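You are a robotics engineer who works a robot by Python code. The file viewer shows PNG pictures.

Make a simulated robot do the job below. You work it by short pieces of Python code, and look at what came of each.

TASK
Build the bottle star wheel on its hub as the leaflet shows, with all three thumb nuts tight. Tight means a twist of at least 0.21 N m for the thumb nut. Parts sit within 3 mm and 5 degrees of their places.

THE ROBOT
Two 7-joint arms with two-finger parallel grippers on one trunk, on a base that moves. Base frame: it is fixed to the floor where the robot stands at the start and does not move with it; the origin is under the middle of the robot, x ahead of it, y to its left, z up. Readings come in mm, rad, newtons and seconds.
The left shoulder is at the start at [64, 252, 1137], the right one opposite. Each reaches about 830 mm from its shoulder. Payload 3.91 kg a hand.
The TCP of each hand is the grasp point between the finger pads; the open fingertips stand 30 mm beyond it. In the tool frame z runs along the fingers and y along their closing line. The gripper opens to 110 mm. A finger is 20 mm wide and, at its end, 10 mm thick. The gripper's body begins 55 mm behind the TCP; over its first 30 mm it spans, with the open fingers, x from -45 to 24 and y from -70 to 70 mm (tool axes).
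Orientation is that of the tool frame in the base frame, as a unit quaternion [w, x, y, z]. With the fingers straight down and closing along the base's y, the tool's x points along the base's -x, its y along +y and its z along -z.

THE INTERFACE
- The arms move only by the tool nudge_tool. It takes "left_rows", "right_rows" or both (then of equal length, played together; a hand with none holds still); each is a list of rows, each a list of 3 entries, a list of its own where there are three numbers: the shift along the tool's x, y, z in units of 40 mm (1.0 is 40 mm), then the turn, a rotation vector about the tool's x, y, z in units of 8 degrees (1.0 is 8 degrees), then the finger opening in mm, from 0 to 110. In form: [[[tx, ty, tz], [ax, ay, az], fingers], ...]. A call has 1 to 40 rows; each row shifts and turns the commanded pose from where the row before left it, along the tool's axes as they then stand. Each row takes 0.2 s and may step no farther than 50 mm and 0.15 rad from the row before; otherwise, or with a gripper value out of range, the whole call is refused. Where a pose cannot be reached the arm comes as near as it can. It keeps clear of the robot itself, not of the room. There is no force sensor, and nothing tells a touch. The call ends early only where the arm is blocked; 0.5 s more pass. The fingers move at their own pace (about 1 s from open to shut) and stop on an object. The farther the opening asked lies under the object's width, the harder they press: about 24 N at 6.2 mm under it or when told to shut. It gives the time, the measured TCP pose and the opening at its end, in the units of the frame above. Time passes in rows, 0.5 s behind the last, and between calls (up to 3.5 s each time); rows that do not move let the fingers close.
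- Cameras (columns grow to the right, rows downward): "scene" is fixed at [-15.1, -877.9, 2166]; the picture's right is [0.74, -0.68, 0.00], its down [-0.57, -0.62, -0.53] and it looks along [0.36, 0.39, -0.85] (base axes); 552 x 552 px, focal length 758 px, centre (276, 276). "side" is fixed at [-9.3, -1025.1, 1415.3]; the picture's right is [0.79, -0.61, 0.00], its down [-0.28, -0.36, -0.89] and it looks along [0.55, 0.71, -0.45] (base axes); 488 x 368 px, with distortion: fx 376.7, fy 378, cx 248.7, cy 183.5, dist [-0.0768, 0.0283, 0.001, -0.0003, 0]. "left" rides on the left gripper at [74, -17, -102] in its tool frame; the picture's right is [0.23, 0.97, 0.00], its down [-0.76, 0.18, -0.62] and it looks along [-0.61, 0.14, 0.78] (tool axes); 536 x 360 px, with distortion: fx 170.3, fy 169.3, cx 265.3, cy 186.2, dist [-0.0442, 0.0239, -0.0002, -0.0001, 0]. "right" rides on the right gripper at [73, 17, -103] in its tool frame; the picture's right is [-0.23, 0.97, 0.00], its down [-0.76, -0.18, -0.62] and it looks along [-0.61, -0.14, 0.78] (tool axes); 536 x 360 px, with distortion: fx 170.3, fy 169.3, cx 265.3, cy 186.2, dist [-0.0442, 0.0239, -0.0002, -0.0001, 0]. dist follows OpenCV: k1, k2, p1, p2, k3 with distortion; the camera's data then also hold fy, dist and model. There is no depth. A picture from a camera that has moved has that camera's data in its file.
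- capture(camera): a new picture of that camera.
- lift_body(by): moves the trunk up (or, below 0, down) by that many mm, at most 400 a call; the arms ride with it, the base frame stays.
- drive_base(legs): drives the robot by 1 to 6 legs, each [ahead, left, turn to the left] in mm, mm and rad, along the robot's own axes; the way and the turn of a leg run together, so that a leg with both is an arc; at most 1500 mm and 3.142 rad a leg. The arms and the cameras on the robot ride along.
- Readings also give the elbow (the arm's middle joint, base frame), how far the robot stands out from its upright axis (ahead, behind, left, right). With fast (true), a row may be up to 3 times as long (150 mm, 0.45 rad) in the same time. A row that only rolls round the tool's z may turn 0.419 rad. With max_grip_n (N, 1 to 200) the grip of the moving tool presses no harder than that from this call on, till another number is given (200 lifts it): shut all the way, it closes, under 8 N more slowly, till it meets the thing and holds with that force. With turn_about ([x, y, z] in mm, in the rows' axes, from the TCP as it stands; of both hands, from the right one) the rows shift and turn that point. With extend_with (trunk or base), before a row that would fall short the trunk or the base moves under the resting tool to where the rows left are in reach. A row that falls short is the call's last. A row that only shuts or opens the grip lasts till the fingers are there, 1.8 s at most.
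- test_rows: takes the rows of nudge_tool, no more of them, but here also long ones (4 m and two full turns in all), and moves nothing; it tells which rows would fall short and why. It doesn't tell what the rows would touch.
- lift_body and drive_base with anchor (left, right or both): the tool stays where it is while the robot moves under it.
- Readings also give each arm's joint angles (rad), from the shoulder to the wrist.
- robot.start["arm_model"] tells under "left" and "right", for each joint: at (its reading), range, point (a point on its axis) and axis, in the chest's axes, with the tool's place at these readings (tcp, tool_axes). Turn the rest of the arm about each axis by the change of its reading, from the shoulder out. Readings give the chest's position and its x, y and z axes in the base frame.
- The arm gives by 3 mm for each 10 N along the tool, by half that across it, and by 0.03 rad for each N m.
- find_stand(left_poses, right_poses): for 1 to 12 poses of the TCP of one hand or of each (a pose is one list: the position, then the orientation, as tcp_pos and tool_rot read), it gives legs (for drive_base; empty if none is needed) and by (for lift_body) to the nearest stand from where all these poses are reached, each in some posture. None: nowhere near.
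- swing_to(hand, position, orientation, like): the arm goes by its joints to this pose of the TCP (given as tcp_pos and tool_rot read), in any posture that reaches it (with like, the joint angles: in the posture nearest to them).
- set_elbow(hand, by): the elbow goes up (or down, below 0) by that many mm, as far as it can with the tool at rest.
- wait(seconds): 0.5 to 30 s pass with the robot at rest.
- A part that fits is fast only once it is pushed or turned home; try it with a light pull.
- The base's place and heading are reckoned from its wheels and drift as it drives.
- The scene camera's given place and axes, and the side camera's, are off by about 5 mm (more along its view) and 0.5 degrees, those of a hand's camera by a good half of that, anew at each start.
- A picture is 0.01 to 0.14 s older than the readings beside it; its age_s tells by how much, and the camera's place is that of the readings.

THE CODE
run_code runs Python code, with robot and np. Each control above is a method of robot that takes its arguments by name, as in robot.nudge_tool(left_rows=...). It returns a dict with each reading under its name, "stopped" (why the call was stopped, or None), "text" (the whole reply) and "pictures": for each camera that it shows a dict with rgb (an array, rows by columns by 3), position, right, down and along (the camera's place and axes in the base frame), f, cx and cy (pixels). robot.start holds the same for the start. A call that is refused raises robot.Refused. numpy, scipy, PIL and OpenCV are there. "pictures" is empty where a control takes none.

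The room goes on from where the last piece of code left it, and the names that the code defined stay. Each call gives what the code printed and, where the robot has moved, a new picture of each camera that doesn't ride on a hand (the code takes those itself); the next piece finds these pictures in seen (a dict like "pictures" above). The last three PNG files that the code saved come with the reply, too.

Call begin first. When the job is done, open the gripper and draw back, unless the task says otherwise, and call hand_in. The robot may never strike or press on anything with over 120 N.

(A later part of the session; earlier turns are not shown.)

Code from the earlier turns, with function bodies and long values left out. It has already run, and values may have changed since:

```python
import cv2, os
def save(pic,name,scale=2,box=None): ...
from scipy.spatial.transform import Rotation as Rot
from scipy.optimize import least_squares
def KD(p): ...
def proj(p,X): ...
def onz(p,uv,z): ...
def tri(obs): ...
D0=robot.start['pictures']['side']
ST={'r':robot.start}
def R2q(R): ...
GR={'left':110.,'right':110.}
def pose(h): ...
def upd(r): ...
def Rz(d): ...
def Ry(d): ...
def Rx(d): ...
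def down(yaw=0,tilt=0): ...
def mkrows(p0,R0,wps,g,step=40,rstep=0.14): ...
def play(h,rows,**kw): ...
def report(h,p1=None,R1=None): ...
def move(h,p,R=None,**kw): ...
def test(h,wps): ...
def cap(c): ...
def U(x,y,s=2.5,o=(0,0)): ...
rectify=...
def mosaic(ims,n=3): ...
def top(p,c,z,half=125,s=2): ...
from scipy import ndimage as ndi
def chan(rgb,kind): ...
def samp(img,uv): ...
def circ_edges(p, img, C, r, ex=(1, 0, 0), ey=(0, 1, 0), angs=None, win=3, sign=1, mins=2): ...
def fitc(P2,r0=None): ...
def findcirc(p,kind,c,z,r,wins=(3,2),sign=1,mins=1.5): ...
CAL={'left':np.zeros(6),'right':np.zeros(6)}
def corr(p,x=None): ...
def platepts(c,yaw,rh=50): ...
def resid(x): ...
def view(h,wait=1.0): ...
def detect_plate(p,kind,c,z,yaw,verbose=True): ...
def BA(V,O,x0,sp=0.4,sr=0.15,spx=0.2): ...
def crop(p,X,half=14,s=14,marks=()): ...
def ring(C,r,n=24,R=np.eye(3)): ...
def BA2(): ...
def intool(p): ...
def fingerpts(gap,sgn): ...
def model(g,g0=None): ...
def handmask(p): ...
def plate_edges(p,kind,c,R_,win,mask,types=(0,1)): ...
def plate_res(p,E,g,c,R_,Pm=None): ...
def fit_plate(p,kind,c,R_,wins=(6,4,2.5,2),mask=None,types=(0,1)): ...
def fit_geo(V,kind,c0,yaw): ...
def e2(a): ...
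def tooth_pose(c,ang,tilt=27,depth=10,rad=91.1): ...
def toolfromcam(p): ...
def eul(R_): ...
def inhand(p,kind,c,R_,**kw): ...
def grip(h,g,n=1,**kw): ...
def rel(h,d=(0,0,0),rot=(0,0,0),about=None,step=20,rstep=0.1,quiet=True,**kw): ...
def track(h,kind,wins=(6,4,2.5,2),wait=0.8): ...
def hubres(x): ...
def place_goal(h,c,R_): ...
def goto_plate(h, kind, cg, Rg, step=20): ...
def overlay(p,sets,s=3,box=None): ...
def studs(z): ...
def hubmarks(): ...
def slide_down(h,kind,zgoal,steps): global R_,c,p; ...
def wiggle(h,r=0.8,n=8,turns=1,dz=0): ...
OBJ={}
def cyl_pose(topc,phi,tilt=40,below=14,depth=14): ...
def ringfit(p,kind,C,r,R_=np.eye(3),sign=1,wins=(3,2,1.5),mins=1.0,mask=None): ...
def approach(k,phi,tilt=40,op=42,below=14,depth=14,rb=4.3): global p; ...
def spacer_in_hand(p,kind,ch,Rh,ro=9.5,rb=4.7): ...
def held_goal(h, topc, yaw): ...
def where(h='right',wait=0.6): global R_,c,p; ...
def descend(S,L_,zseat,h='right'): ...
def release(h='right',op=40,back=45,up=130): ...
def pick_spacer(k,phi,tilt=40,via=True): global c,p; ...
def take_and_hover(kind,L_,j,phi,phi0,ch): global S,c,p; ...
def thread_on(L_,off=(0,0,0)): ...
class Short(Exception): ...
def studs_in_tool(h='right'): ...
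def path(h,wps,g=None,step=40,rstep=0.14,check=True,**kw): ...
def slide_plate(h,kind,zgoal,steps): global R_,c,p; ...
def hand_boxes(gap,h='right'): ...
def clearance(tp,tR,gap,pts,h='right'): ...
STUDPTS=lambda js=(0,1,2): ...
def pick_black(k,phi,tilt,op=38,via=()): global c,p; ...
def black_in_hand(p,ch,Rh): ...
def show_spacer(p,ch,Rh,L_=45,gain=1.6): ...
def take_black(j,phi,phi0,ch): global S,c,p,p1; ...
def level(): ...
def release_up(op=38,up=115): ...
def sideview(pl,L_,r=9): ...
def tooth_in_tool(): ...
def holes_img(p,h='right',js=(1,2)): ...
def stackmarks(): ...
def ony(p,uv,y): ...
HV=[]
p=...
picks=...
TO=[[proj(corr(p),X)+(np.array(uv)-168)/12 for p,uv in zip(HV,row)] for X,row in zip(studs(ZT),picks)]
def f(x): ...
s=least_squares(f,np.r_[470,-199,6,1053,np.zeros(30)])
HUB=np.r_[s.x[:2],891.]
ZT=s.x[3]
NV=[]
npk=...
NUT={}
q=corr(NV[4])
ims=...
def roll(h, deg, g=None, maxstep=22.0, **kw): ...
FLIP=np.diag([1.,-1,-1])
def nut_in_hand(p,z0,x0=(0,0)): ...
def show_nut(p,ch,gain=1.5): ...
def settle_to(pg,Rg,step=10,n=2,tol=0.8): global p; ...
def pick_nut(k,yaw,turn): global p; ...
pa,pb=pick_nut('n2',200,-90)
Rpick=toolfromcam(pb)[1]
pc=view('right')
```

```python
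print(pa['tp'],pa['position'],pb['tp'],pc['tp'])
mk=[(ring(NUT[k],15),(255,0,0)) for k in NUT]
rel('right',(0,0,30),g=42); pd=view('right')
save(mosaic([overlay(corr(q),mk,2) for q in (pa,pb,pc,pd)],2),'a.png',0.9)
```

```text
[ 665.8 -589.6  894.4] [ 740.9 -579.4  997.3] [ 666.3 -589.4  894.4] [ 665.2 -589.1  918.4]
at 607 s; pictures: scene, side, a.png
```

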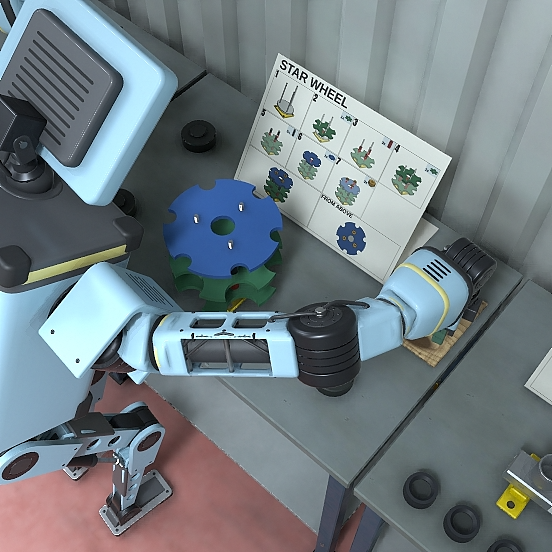

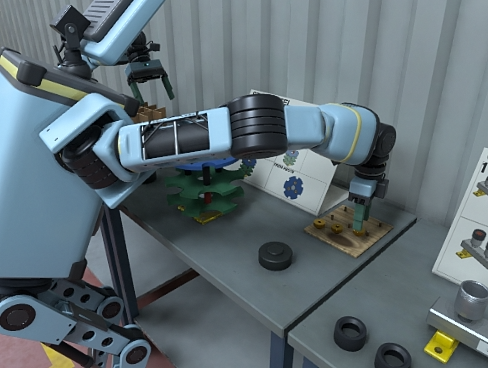

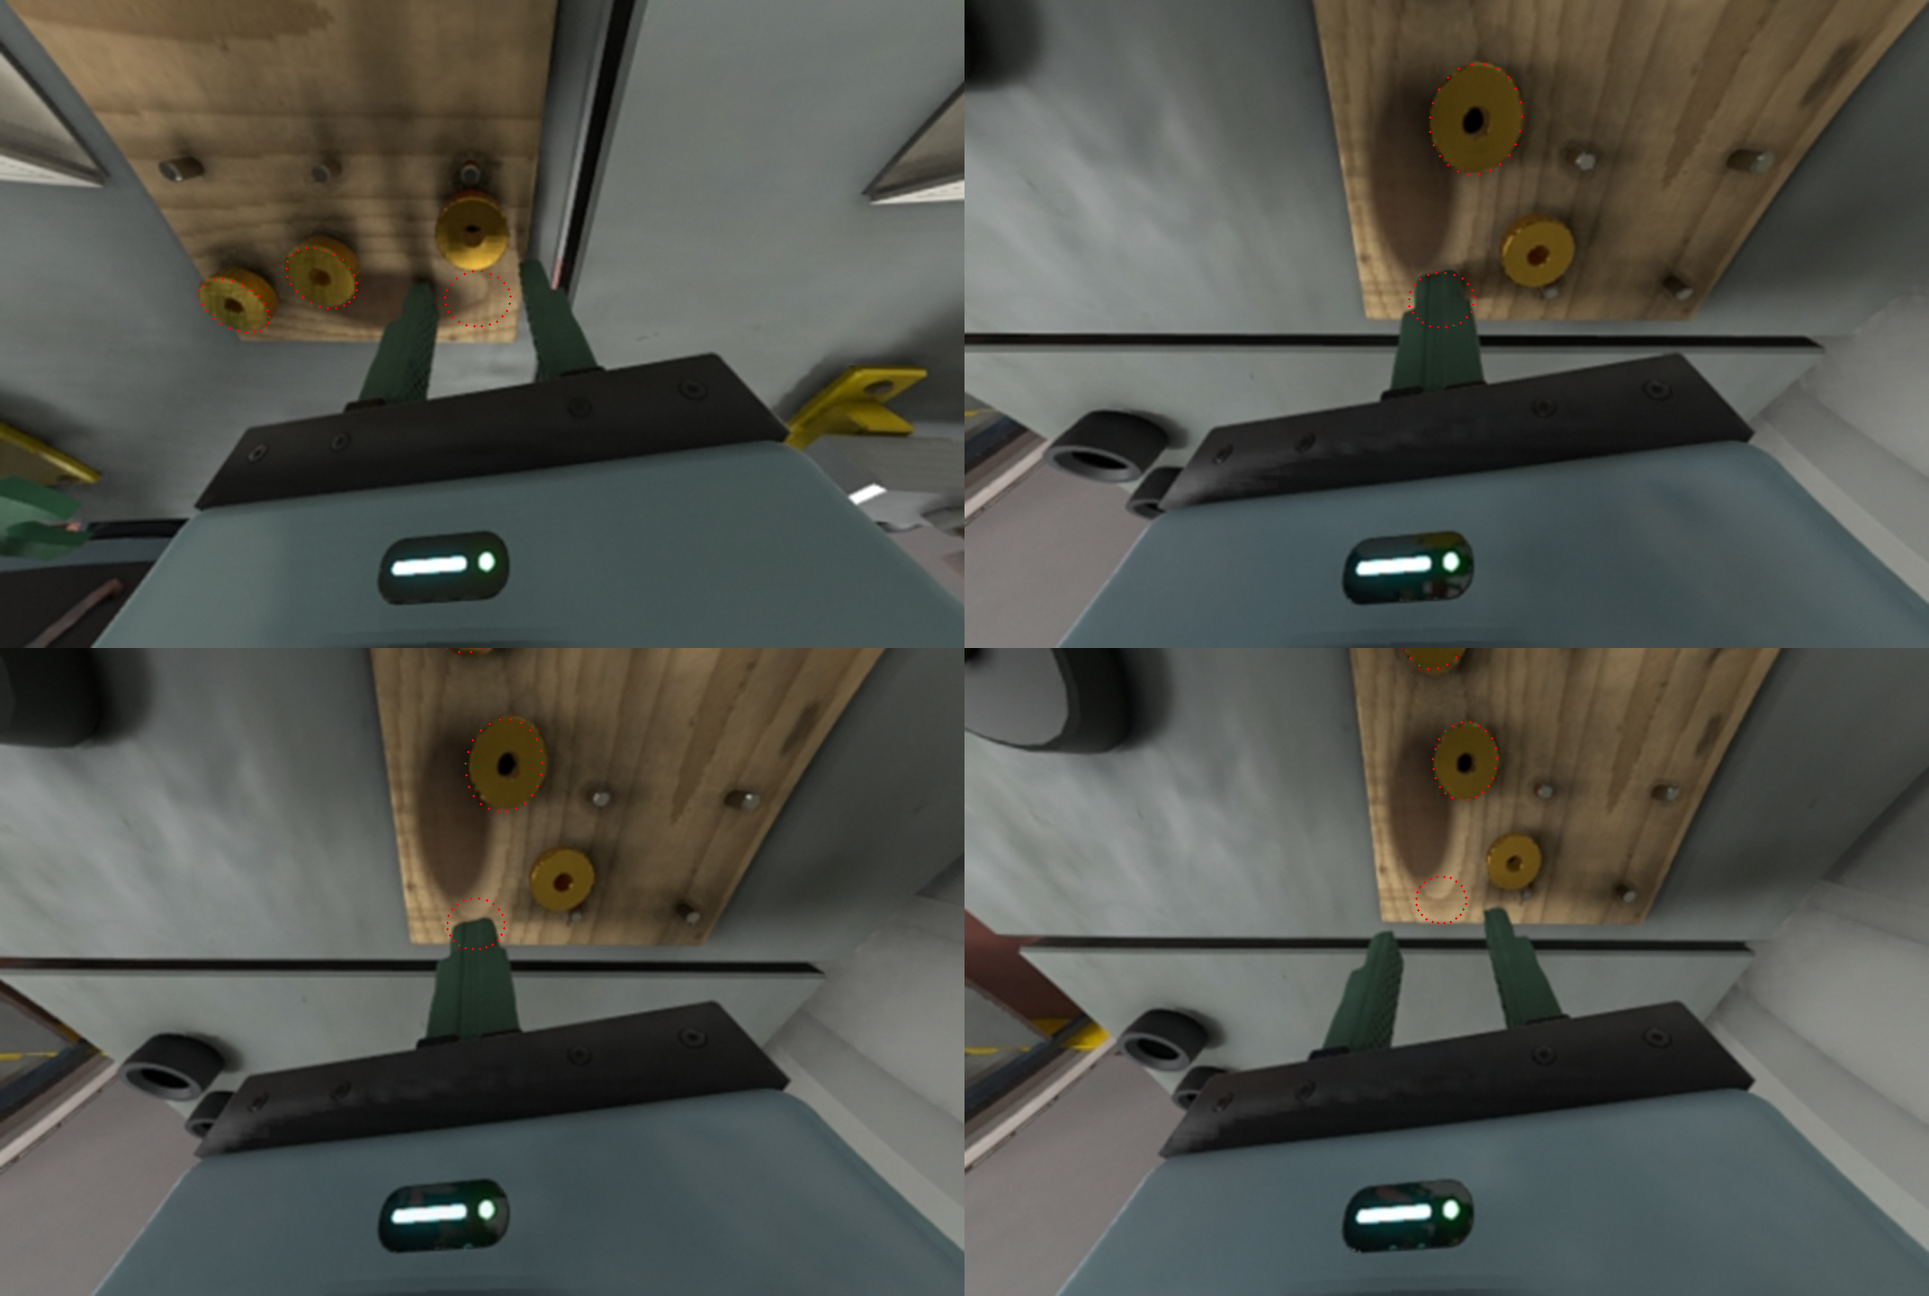

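```python
for q,uv in ((pa,(473,236)),(pb,(1539-965,254)),(pc,(563,882-648)),(pd,(1514-965,862-648))):
    print(onz(corr(q),U(*uv,1.8),876))
for q,uv in ((pa,(470,174)),(pb,(1551-965,293)),(pc,(576,917-648))): print('pin',onz(corr(q),U(*uv,1.8),873))
def find_nut(p,guess,z=876.):
    q=corr(p); im=rectify(q,(guess[0]+45,guess[1]+45,z),(0,-1,0),(-1,0,0),90,90,3).astype(np.float32)
    m=((im[...,0]-im[...,2])/(im[...,0]+im[...,2]+10)>0.5).astype(np.float32)
    yy,xx=np.mgrid[-54:55,-54:55]; rr=np.hypot(xx,yy)/3
    k=((rr<14.5)&(rr>4)).astype(np.float32)-0.7*((rr>15.5)&(rr<18)).astype(np.float32)
    sc=cv2.filter2D(m,-1,k,borderType=cv2.BORDER_CONSTANT)/np.clip(k,0,1).sum(); i,j=np.unravel_index(sc.argmax(),sc.shape)
    return np.array([guess[0]+45-i/3,guess[1]+45-j/3,z]),round(float(sc.max()),2)
for q in (pa,pb,pc,pd): print(find_nut(q,(690,-578)))
```

```text
[ 696.3  -583.63  876.  ]
[ 703.79 -561.15  876.  ]
[ 705.51 -561.04  876.  ]
[ 703.95 -561.4   876.  ]
pin [ 718.2  -580.07  873.  ]
pin [ 716.63 -580.5   873.  ]
pin [ 718.92 -579.69  873.  ]
(array([ 698., -583.,  876.]), 0.95)
(array([ 702.33, -560.33,  876.  ]), 0.95)
(array([ 704.33, -559.67,  876.  ]), 0.96)
(array([ 703.67, -561.33,  876.  ]), 0.95)
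at 607 s; pictures: none, as the robot has not moved
```

```python
N_=np.array([704.,-561,876]); pg=np.r_[N_[:2],894.]
move('right',pg+[0,0,30],down(290,0),g=44); p=view('right'); f1=find_nut(p,N_); print(f1)
if np.linalg.norm(f1[0]-N_)<3:
    pg=np.r_[0.5*(f1[0]+N_)[:2],894.]
    settle_to(pg,down(290,0),step=6); print(find_nut(p,N_))
pa=p
save(np.hstack([show_nut(pa,[0,0,18.]),cv2.resize(pa['rgb'],(917,616))]),'a.png',1)
```

```text
right tcp [ 704.5 -561.5  924.3] gap 44.1 q [-0.76  2.36  0.7   0.94 -0.98  1.25 -1.96] err [ 0.5 -0.5  0.3] rot [ 0.04  0.25 -0.05]
(array([ 704.67, -559.33,  876.  ]), 0.95)
at [ 704.83 -560.46  893.39] goal [ 704.33 -560.17  894.  ]
(array([ 705.  , -559.67,  876.  ]), 0.92)
at 612 s; pictures: scene, side, a.png
```

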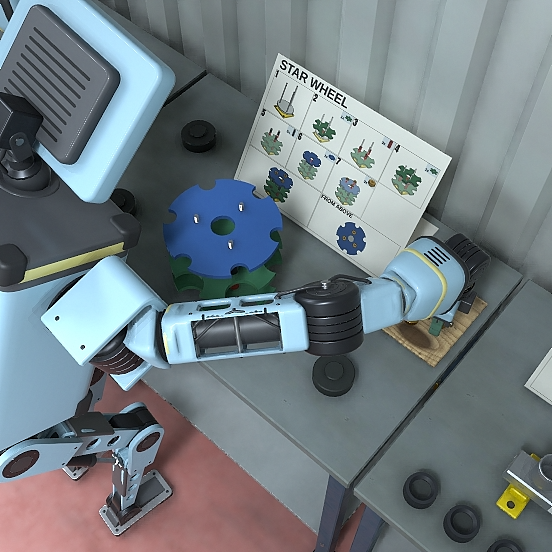

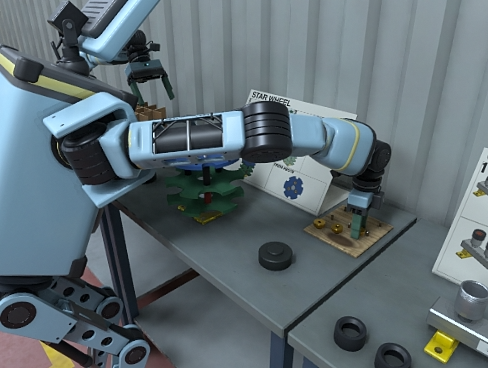

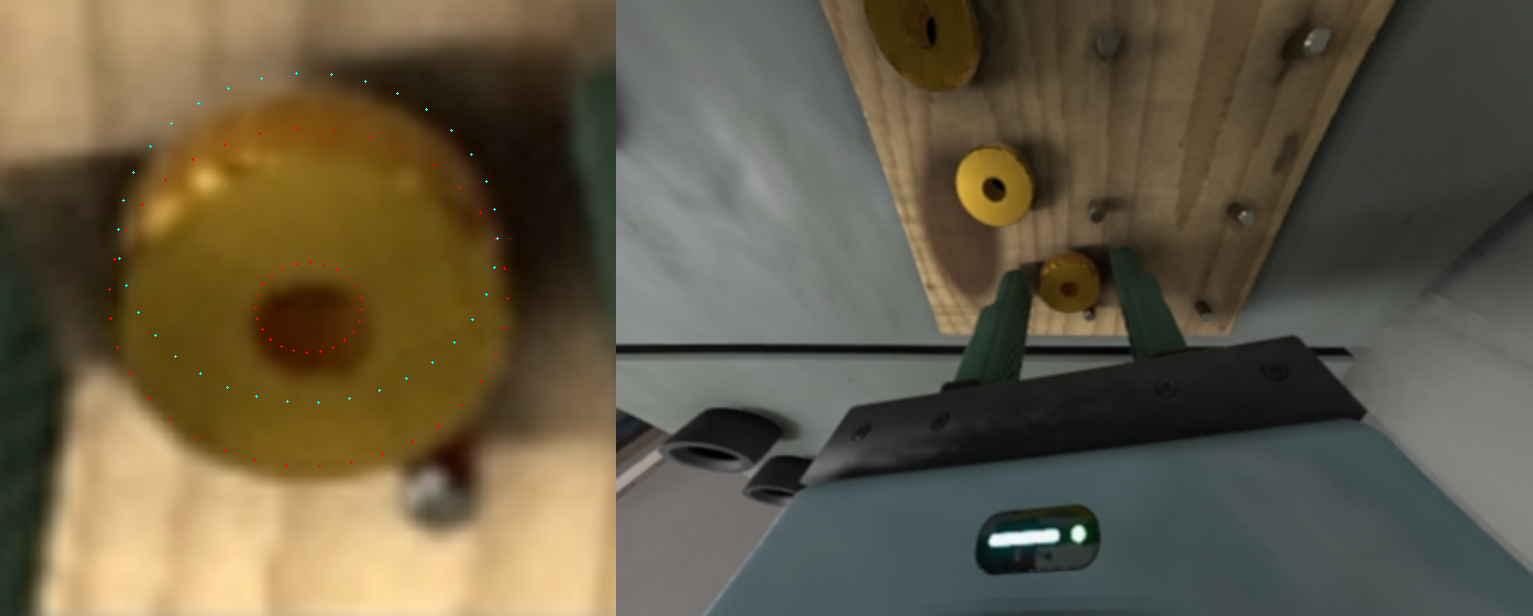

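```python
grip('right',34); r=grip('right',0); assert r['right_finger_gap']>25
p=view('right',0.5); pa=p; z0=toolfromcam(p)[0][2]
rel('right',(0,0,24),step=6); rel('right',(-38,-20,0)); rel('right',(0,0,-23.5),step=5); p=view('right',0.5); print(toolfromcam(p)[0],z0)
grip('right',40); roll('right',90); p=view('right',0.7); pb=p
f1=find_nut(p,toolfromcam(p)[0]); print(f1,toolfromcam(p)[0])
if np.linalg.norm((f1[0]-toolfromcam(p)[0])[:2])<4.5:
    grip('right',34); grip('right',0)
    p=view('right',0.5); pc=p
Rpick=toolfromcam(pc)[1]; print('tool tilt at pick',np.degrees(Rpick[:2,2]))
save(np.hstack([show_nut(q,[0,0,18.]) for q in (pa,pb,pc)]),'a.png',1)
```

```text
gap 33.7
gap 29.2
[ 667.26 -580.5   893.35] 893.7910241971937
gap 40.3
(array([ 675.08, -579.2 ,  876.  ]), 0.3) [ 665.41 -581.54  894.1 ]
tool tilt at pick [ 0.23 -0.08]
at 621 s; pictures: scene, side, a.png
```

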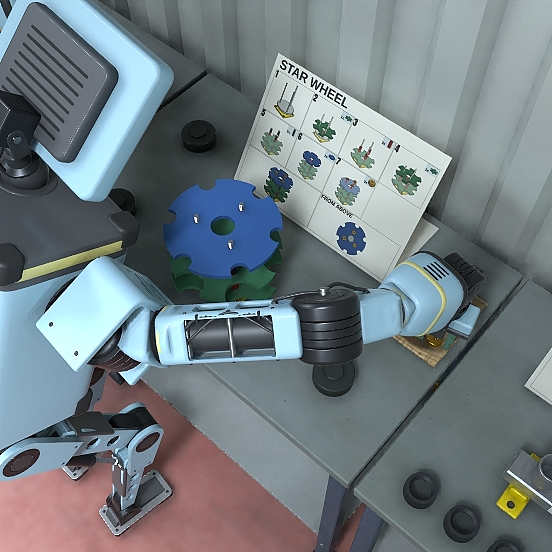

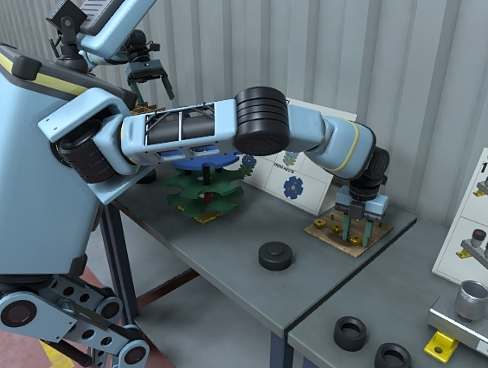

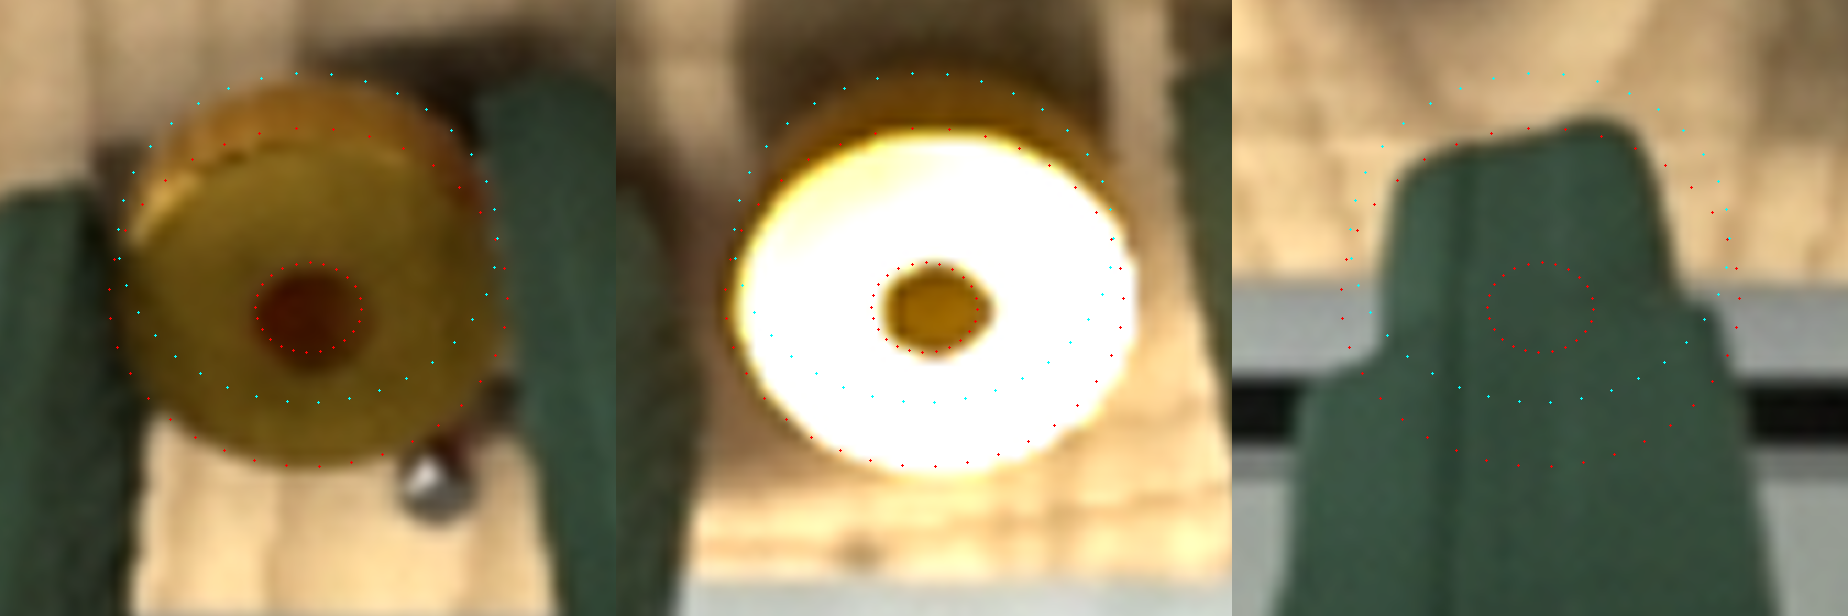

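```python
grip('right',34); r=grip('right',0); assert r['right_finger_gap']>25
p=view('right',0.5); Rpick=toolfromcam(p)[1]; print('tool tilt at pick',np.degrees(Rpick[:2,2]),toolfromcam(p)[0]); pa=p
rel('right',(0,0,30),step=6)
S=studs(0)[2]
path('right',[((620,-530,1000),down(210,0)),((540,-400,1125),down(240,0)),((S[0],S[1],1120),down(276,0)),((S[0],S[1],1100),down(276,0))])
path('left',[((470,70,1070),down(96,60)),((470,-10,1010),down(96,78)),((470,-42,1003),down(96,80))],g=100,step=25)
p=view('right'); pl=view('left',0); print(toolfromcam(p)[0],p['tp'],S)
f=fit_plate(corr(p),'blue',[HUB[0],HUB[1],1036.5],Rz(6.3)); print('   ',f[0],eul(f[1]),f[2])
def nutside(pl,p,half=26,s=14):
    tp,tR=toolfromcam(p); cc=tp+tR@[0,0,18.]
    marks=[(ring(S+[0,0,ZT],2.8,12),(255,0,0)),(ring(cc,15,36),(0,255,255)),(ring(cc-[0,0,18],8,24),(0,255,255)),(np.array([S+[0,0,z] for z in range(1036,1100,2)]),(255,255,0))]
    return crop(corr(pl),S+[0,0,ZT+4],half=half,s=s,marks=marks)
save(np.hstack([show_nut(pa,[0,0,18.]),show_nut(p,[0,0,18.])]),'a.png',1); save(nutside(pl,p),'b.png',1); save(overlay(corr(p),hubmarks()[:3],4,(130,0,400,200)),'c.png',1)
```

```text
gap 34.1
gap 28.9
tool tilt at pick [-0.08 -0.03] [ 665.3  -581.64  894.01]
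right tcp [ 451.2 -248.  1101.1] gap 28.9 q [-0.02  2.42  0.87  2.26 -0.88  1.26 -0.54] err [ 0.08 -2.86  1.1 ] rot [-0.09  0.08  0.16]
left tcp [ 468.8  -40.9 1002.3] gap 99.6 q [ 1.68  0.9  -1.57  2.32 -1.61  0.13 -0.31] err [-1.2  1.1 -0.7] rot [ 0.12 -0.17 -0.03]
[ 451.05 -247.41 1101.55] [ 451.3 -247.8 1101.6] [ 451.12 -245.14    0.  ]
    [ 470.08 -199.55 1034.95] [-0.38 -0.2   6.14] (151, 0.39)
at 631 s; pictures: scene, side, a.png, b.png, c.png
```

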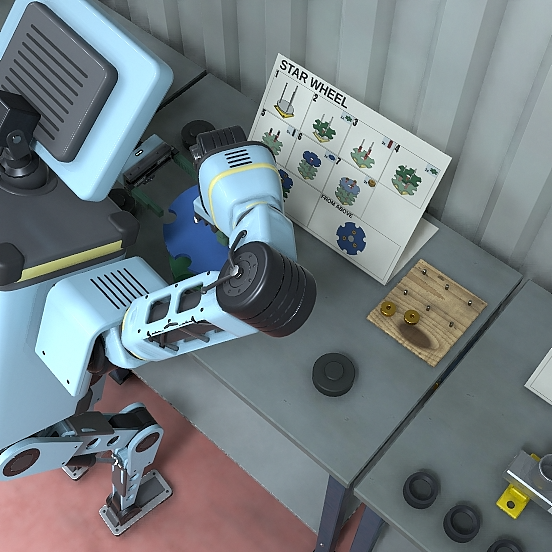

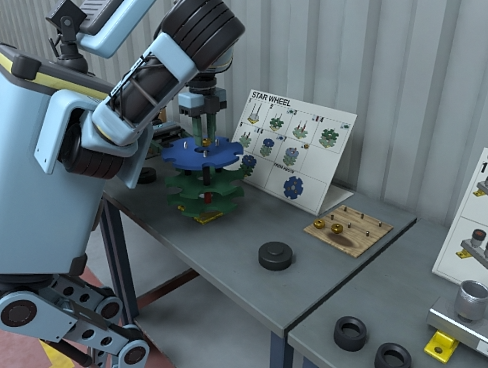

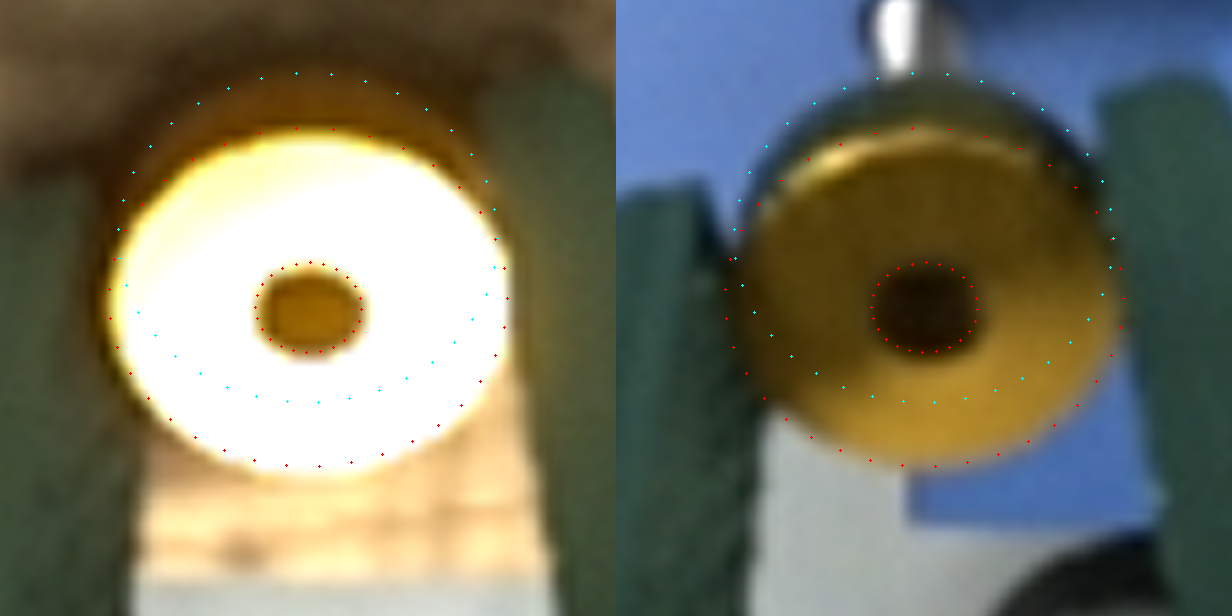

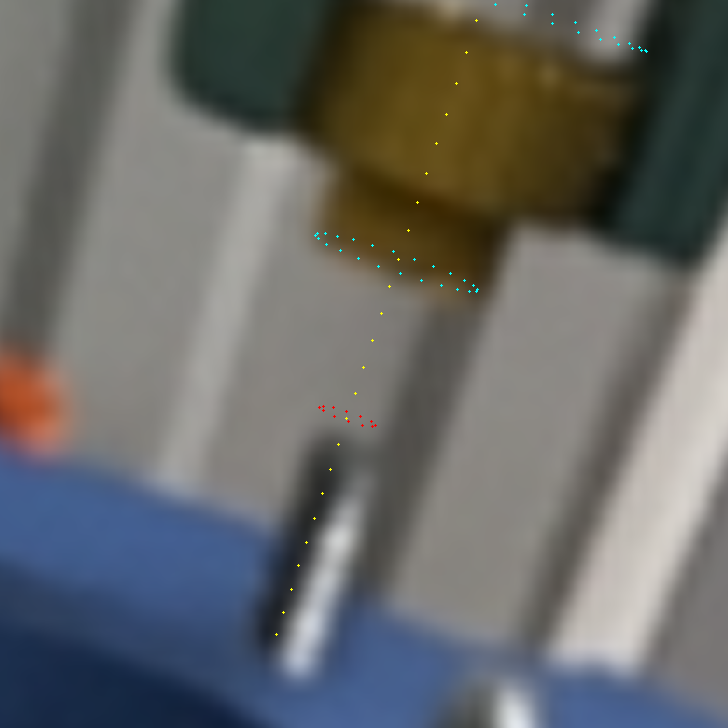

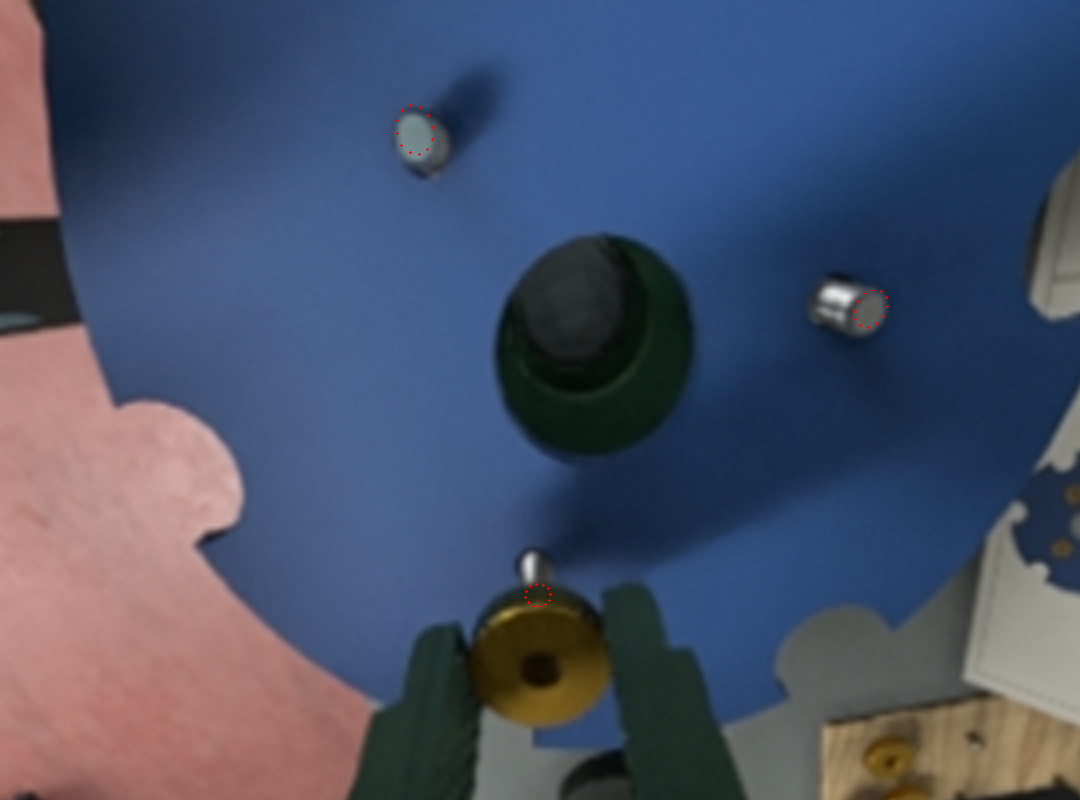

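```python
def nonblue(p):
    f=p['rgb'].astype(np.float32); return 100*(f[...,2]-f[...,0])/(f[...,2]+f[...,0]+20)
def stud_offset(p,js,nutmask=True):
    # shift of the studs (world) that best explains their outlines on the blue plate
    q=corr(p); img=nonblue(p); mask=handmask(p)
    if nutmask:
        qt=intool(p); cv2.fillConvexPoly(mask,cv2.convexHull(proj(qt,np.vstack([ring((0,0,17),17),ring((0,0,30),17)])).astype(np.int32)),1)
    d=np.zeros(3); H,W=img.shape
    for win in (3.5,2.2,1.8):
        P3=[];UV=[];NN=[]
        for j in js:
            X=np.vstack([ring(studs(ZT)[j],2.9,36),ring(studs(ZT-2.5)[j],3.7,36),ring(studs(1040)[j],3.7,36)])+d; uv=proj(q,X)
            idx=cv2.convexHull(uv.astype(np.float32),returnPoints=False).ravel(); cen=uv.mean(0)
            for a,b in zip(idx,np.roll(idx,-1)):
                if a>=72 and b>=72: continue
                t=uv[b]-uv[a]; L_=np.linalg.norm(t)
                if L_<1e-3: continue
                n=np.array([t[1],-t[0]])/L_; n*=np.sign(n@(uv[a]-cen))
                for s_ in (np.arange(int(L_)+1)+0.5)/(int(L_)+1):
                    u0=uv[a]+s_*t
                    if not(5<u0[0]<W-5 and 5<u0[1]<H-5) or mask[int(u0[1]),int(u0[0])]: continue
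                    ss=np.arange(-win,win,0.1); v=ndi.map_coordinates(img,[u0[1]+ss*n[1],u0[0]+ss*n[0]],order=1)
                    g=ndi.gaussian_filter1d(v,4,order=1,mode='nearest')*10; k=g.argmax()
                    if 1<k<len(ss)-2 and g[k]>5: P3.append(X[a]+s_*(X[b]-X[a])-d);UV.append(u0+ss[k]*n);NN.append(n)
        if len(P3)<8: return np.zeros(3),0
        P3,UV,NN=map(np.array,(P3,UV,NN))
        s=least_squares(lambda x:np.r_[(((proj(q,P3+x[:3])-UV)*NN).sum(1)-x[3])/np.sqrt(len(P3)/12)/0.35,x[:3]/[1.2,1.2,0.8],x[3]/0.5],np.r_[d,0],loss='soft_l1')
        d=s.x[:3]
    return d,len(P3)
for q in HV+[p]: print(stud_offset(q,(0,1,2),q is p))
NUTC=np.array([-0.3,0,18.])
def nut_rel(js,wait=0.7):
    global p
    p=view('right',wait); tp,tR=toolfromcam(p); d,n=stud_offset(p,js); cc=tp+tR@NUTC-d
    print(f"t {ST['r']['time']} nut top {cc-S} (stud shift {d}, {n}) tilt {np.degrees(tR[:2,2])} q7 {ST['r']['right_joint angles'][6]}"); return cc-S
e=nut_rel((0,1,2),0)
rel('right',(-e[0],-e[1],0)); e=nut_rel((0,1,2))
roll('right',-122); e=nut_rel((0,1,2))
pl=view('left',0); save(nutside(pl,p),'b.png',1); save(overlay(corr(p),hubmarks()[:3],3),'c.png',1)
```

```text
(array([ 1.12, -0.24,  0.21]), 122)
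(array([-0.42,  0.74,  0.6 ]), 119)
(array([-1.05,  0.3 ,  0.08]), 104)
(array([ 0.45, -0.58,  0.1 ]), 84)
(array([ 0.22, -0.18,  0.09]), 121)
(array([ 0.05, -1.06, -0.06]), 75)
t 630.6 nut top [  -0.1    -1.53 1083.53] (stud shift [ 0.04 -1.05  0.02], 76) tilt [-0.07 -0.03] q7 -0.541
t 631.8 nut top [  -0.09   -0.13 1083.45] (stud shift [ 0.9  -0.26  0.18], 75) tilt [ 0.02 -0.03] q7 -0.538
t 634.2 nut top [   1.48    1.37 1082.51] (stud shift [-0.33 -1.15 -0.34], 37) tilt [0.18 0.08] q7 -2.503
at 634 s; pictures: scene, side, b.png, c.png
```

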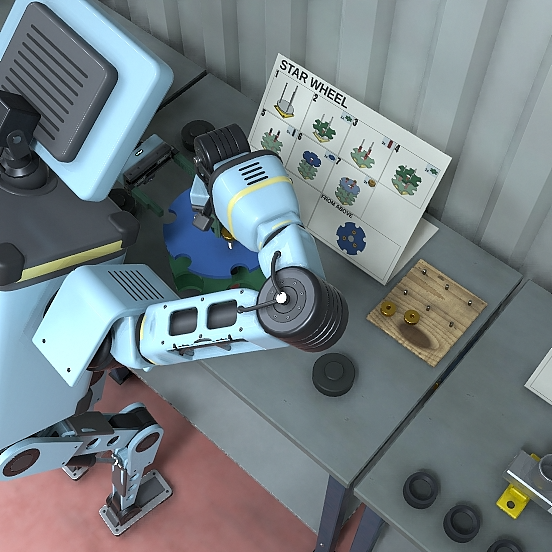

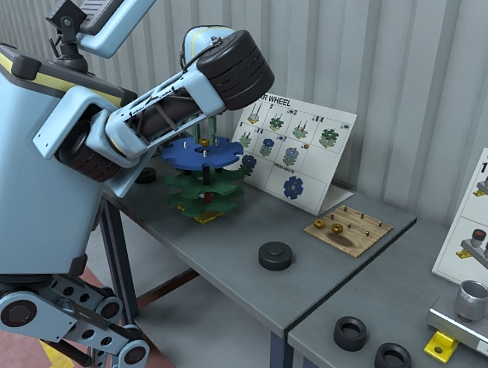

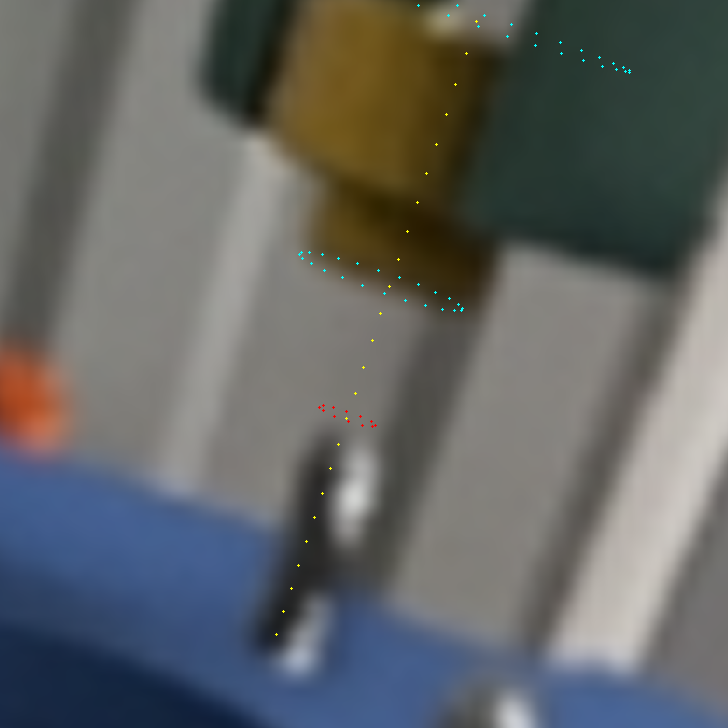

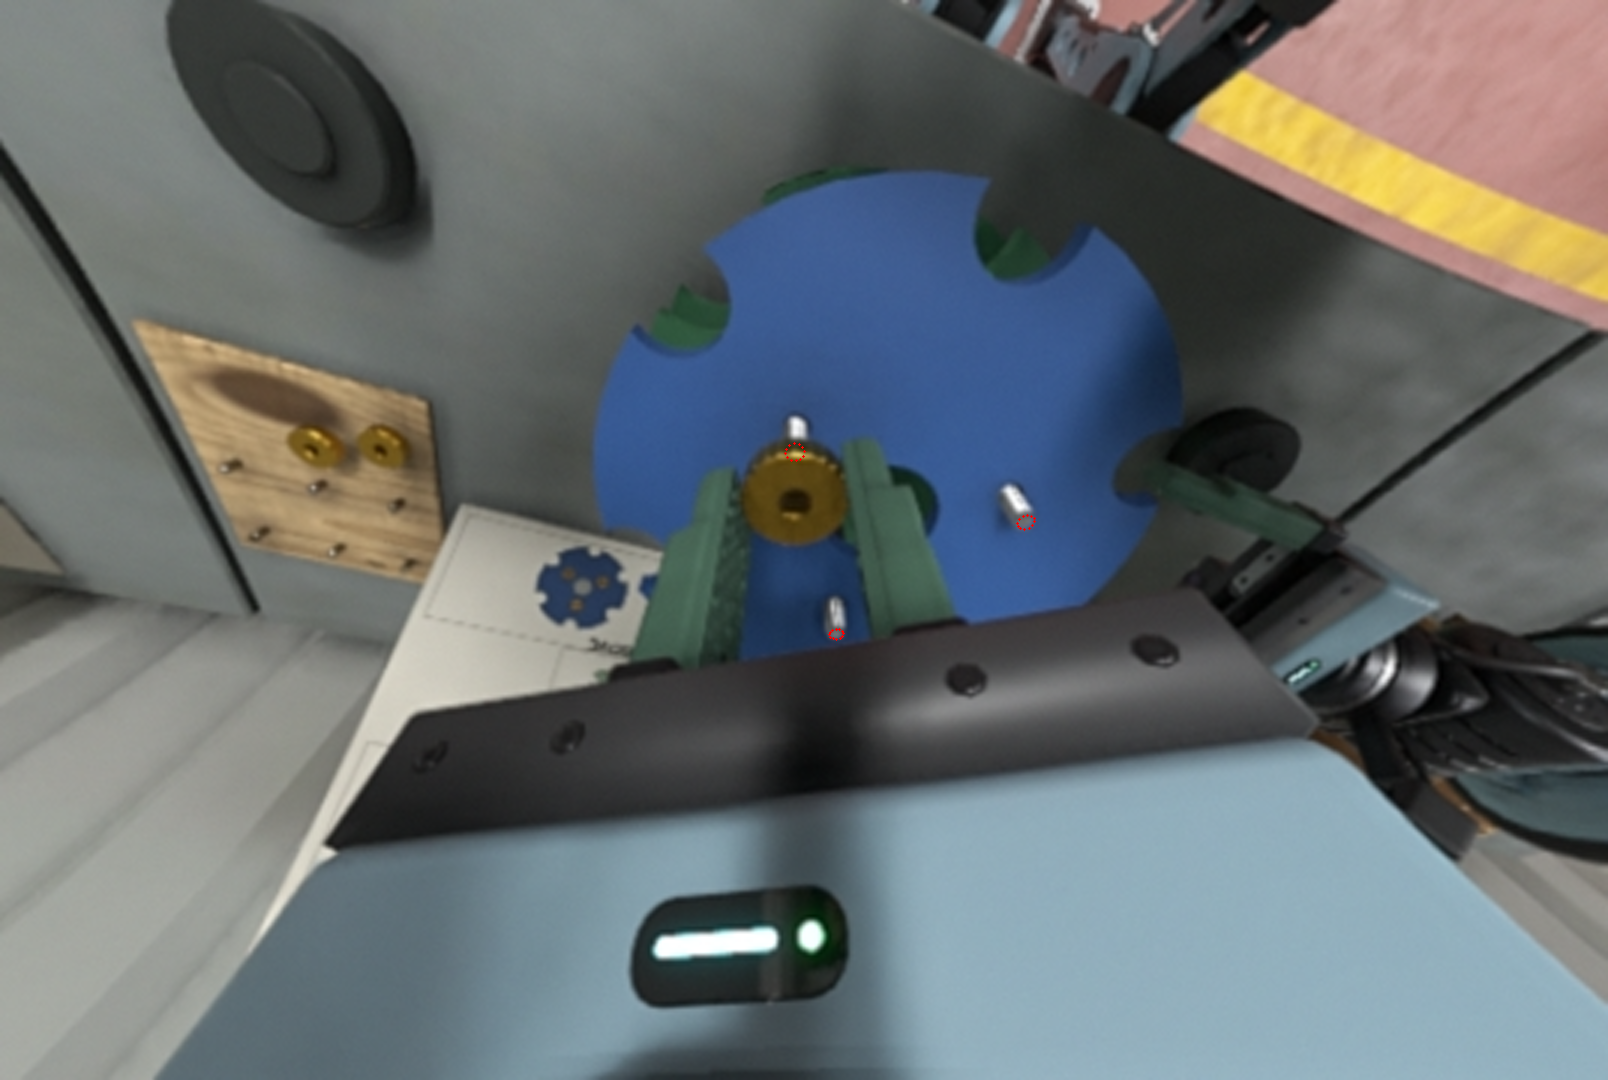

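```python
NUTC=np.array([0.5,0,18.])
rel('right',(-0.6,-0.7,-9.5),step=3); e=nut_rel((0,1,2)); pl=view('left',0); i1=nutside(pl,p,20,14)
rel('right',(-0.5*e[0],-0.5*e[1],-3),step=1.5); e=nut_rel((0,1,2)); pl=view('left',0); i2=nutside(pl,p,20,14)
rel('right',(0,0,-3),step=1.5); e=nut_rel((0,1,2)); pl=view('left',0); i3=nutside(pl,p,20,14)
save(np.hstack([i1,i2,i3]),'b.png',1)
```

```text
t 636.0 nut top [  -0.87   -0.34 1073.78] (stud shift [-1.05  0.02 -0.12], 38) tilt [0.15 0.14] q7 -2.492
t 637.5 nut top [   0.02    0.88 1069.35] (stud shift [-1.4  -0.15 -0.21], 38) tilt [0.15 0.13] q7 -2.491
t 639.0 nut top [  -0.32    0.22 1067.02] (stud shift [-1.7   0.15 -0.11], 38) tilt [0.06 0.08] q7 -2.487
at 639 s; pictures: scene, side, b.png
```

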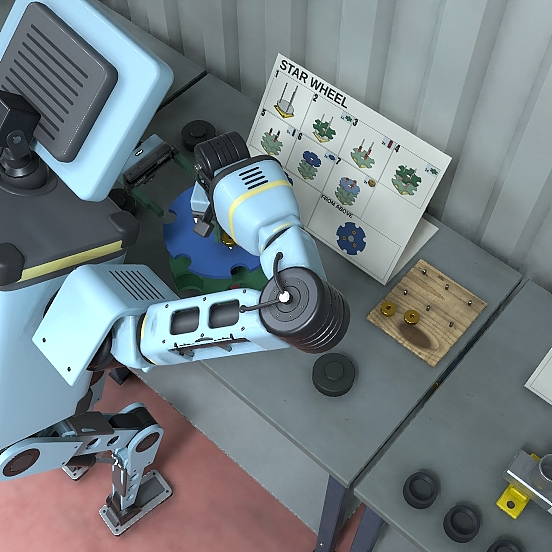

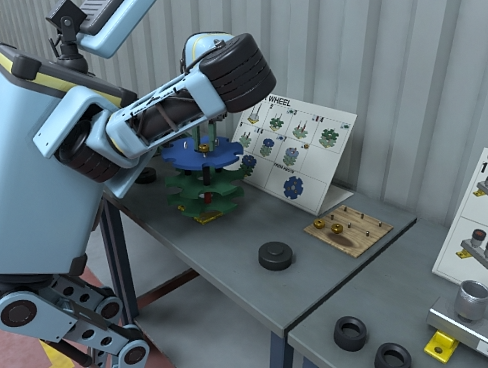

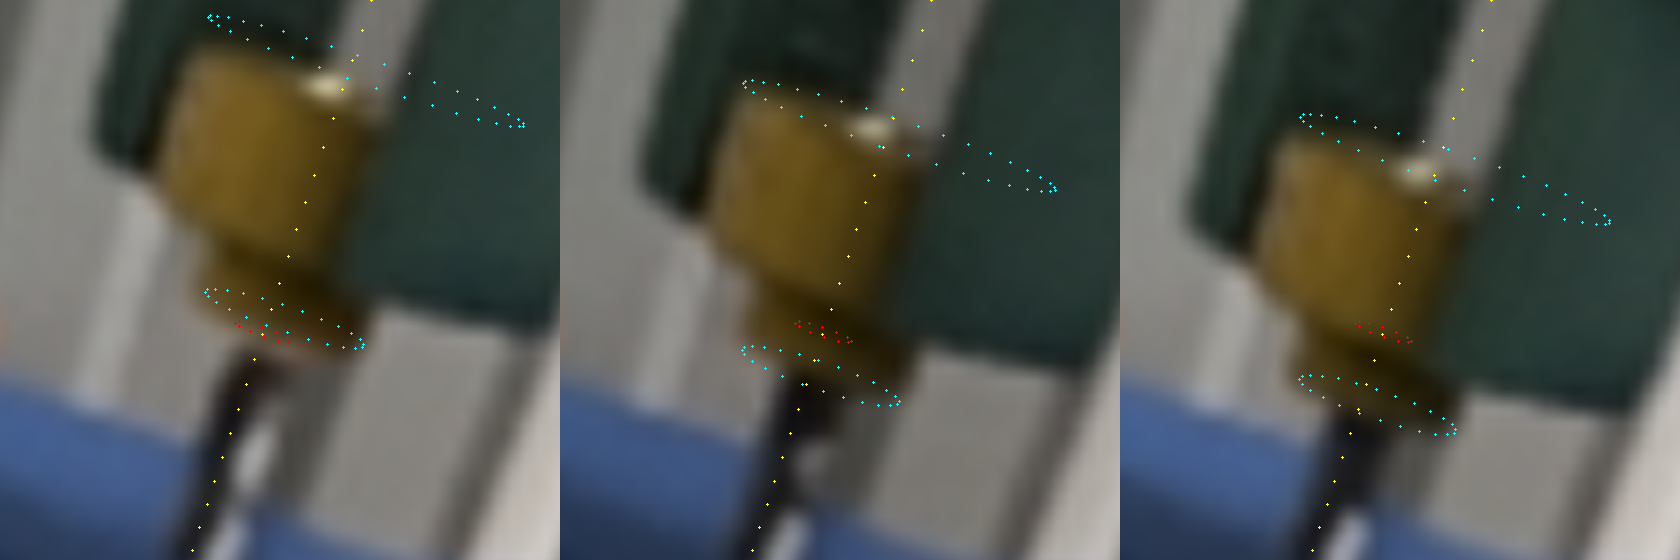

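```python
def goldness(p):
    f=p['rgb'].astype(np.float32); return 100*(f[...,0]-f[...,2])/(f[...,0]+f[...,2]+20)
def nut_height(pl,S_=None):
    S_=S if S_ is None else S_
    q=corr(pl); o=np.array(q['position']); u=(o-S_)*[1,1,0]; u/=np.linalg.norm(u); v=np.array([-u[1],u[0],0]); img=goldness(pl)
    zs=np.arange(1030,1085,0.1); bot=[];topz=[]
    for lat in (-6,-5,5,6):
        X=S_+lat*v+np.sqrt(64-lat*lat)*u+zs[:,None]*[0,0,1]; val=samp(img,proj(q,X)); g=ndi.gaussian_filter1d(val,6,order=1,mode='nearest')
        k=np.argmax(val>0.6*val.max()); lo=max(0,k-25); bot.append(zs[lo+g[lo:k+15].argmax()])
    for lat in (-6,0,6):
        X=S_+lat*v-np.sqrt(200-lat*lat)*u+zs[:,None]*[0,0,1]; val=samp(img,proj(q,X)); g=ndi.gaussian_filter1d(val,6,order=1,mode='nearest'); topz.append(zs[g.argmin()] if val.max()>35 else np.nan)
    return np.round(bot,1),np.round(topz,1)
print(nut_height(pl))
rel('right',(0,0,-2.5),step=1.5); e=nut_rel((0,1,2)); pl=view('left',0); i1=nutside(pl,p,20,14); print(nut_height(pl))
print([l for l in ST['r']['text'].split('\n') if 'allow' in l])
roll('right',150,maxstep=12); e=nut_rel((0,1,2)); pl=view('left',0); i2=nutside(pl,p,20,14); print(nut_height(pl)); report('right')
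roll('right',160,maxstep=12); e=nut_rel((0,1,2)); pl=view('left',0); i3=nutside(pl,p,20,14); print(nut_height(pl)); report('right')
save(np.hstack([i1,i2,i3]),'b.png',1)
```

```text
(array([1049.3, 1049.5, 1049.6, 1049.5]), array([1066.8, 1063.4, 1050.5]))
t 640.5 nut top [  -0.04    0.59 1064.07] (stud shift [-1.74 -0.85 -0.53], 39) tilt [0.13 0.16] q7 -2.485
(array([1046.6, 1046.7, 1047. , 1047.1]), array([1062.3, 1060.6,    nan]))
[]
t 644.2 nut top [   0.14    0.87 1064.77] (stud shift [-0.29  1.13  0.2 ], 87) tilt [ 0.26 -0.06] q7 -0.01
(array([1047.8, 1047.9, 1047. , 1047.5]), array([1061.7, 1061.1, 1061.4]))
right tcp [ 451.7 -244.9 1083.4] gap 28.9 q [-0.07  2.41  0.87  2.29 -0.94  1.23 -0.01]
t 648.1 nut top [  -1.43   -0.   1064.72] (stud shift [0. 0. 0.], 0) tilt [ 0.17 -0.19] q7 2.723
(array([1047.2, 1047.6, 1046.6, 1046.9]), array([1060.9, 1060.8, 1060.6]))
right tcp [ 451.1 -245.5 1081.6] gap 28.9 q [ 0.02  2.47  0.78  2.29 -0.88  1.16  2.72]
at 648 s; pictures: scene, side, b.png
```

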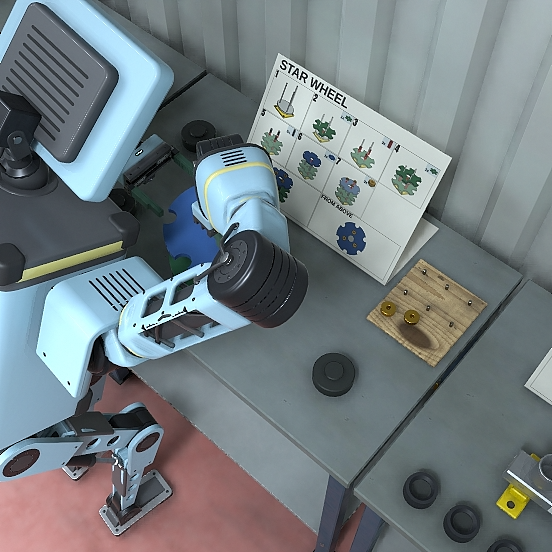

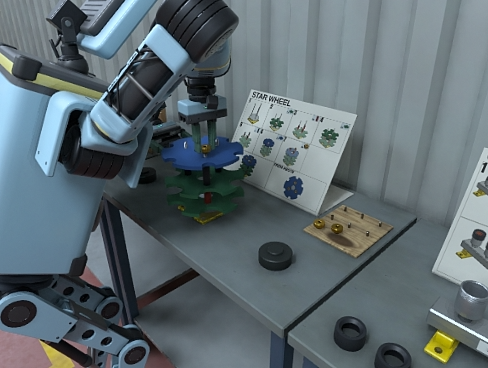

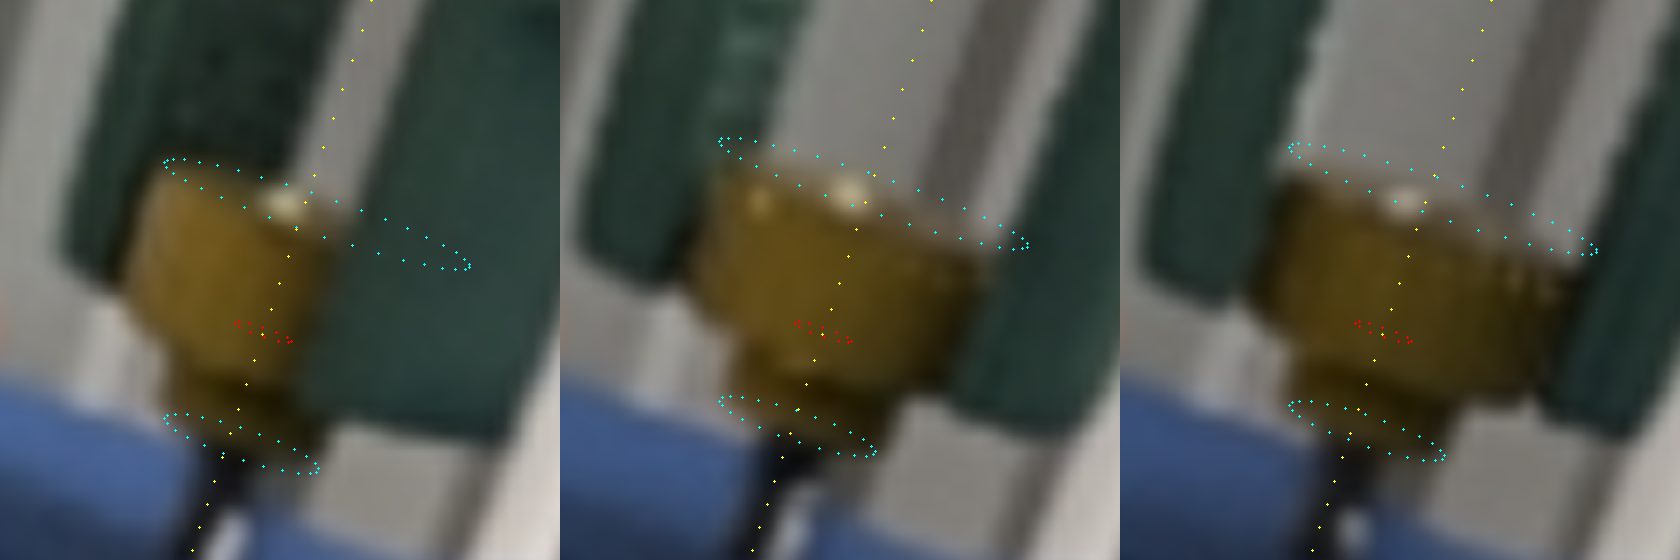

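```python
roll('right',-300,maxstep=20); pl=view('left',0.5); print(nut_height(pl)); report('right')
hs=[np.mean(nut_height(pl)[0])]
for i in range(4):
    rel('right',(0,0,-1.5),step=1.5); pl=view('left',0.7); hs.append(np.mean(nut_height(pl)[0])); print(hs[-1],pose('right')[0])
    if len(hs)>2 and hs[-3]-hs[-1]<1.2: break
p=view('right',0); save(nutside(pl,p,20,14),'b.png',1)
```

```text
(array([1047.3, 1047.4, 1047.5, 1047.3]), array([1065.4, 1065.3,    nan]))
right tcp [ 451.1 -245.  1082.3] gap 28.9 q [-0.63  2.25  1.52  2.29 -1.14  1.62 -2.22]
1046.3249999999998 [ 450.5 -244.8 1080.8]
1044.875 [ 451.  -245.2 1080.1]
1043.325 [ 450.  -245.2 1078.8]
1042.5 [ 450.9 -244.5 1077.1]
at 657 s; pictures: scene, side, b.png
```

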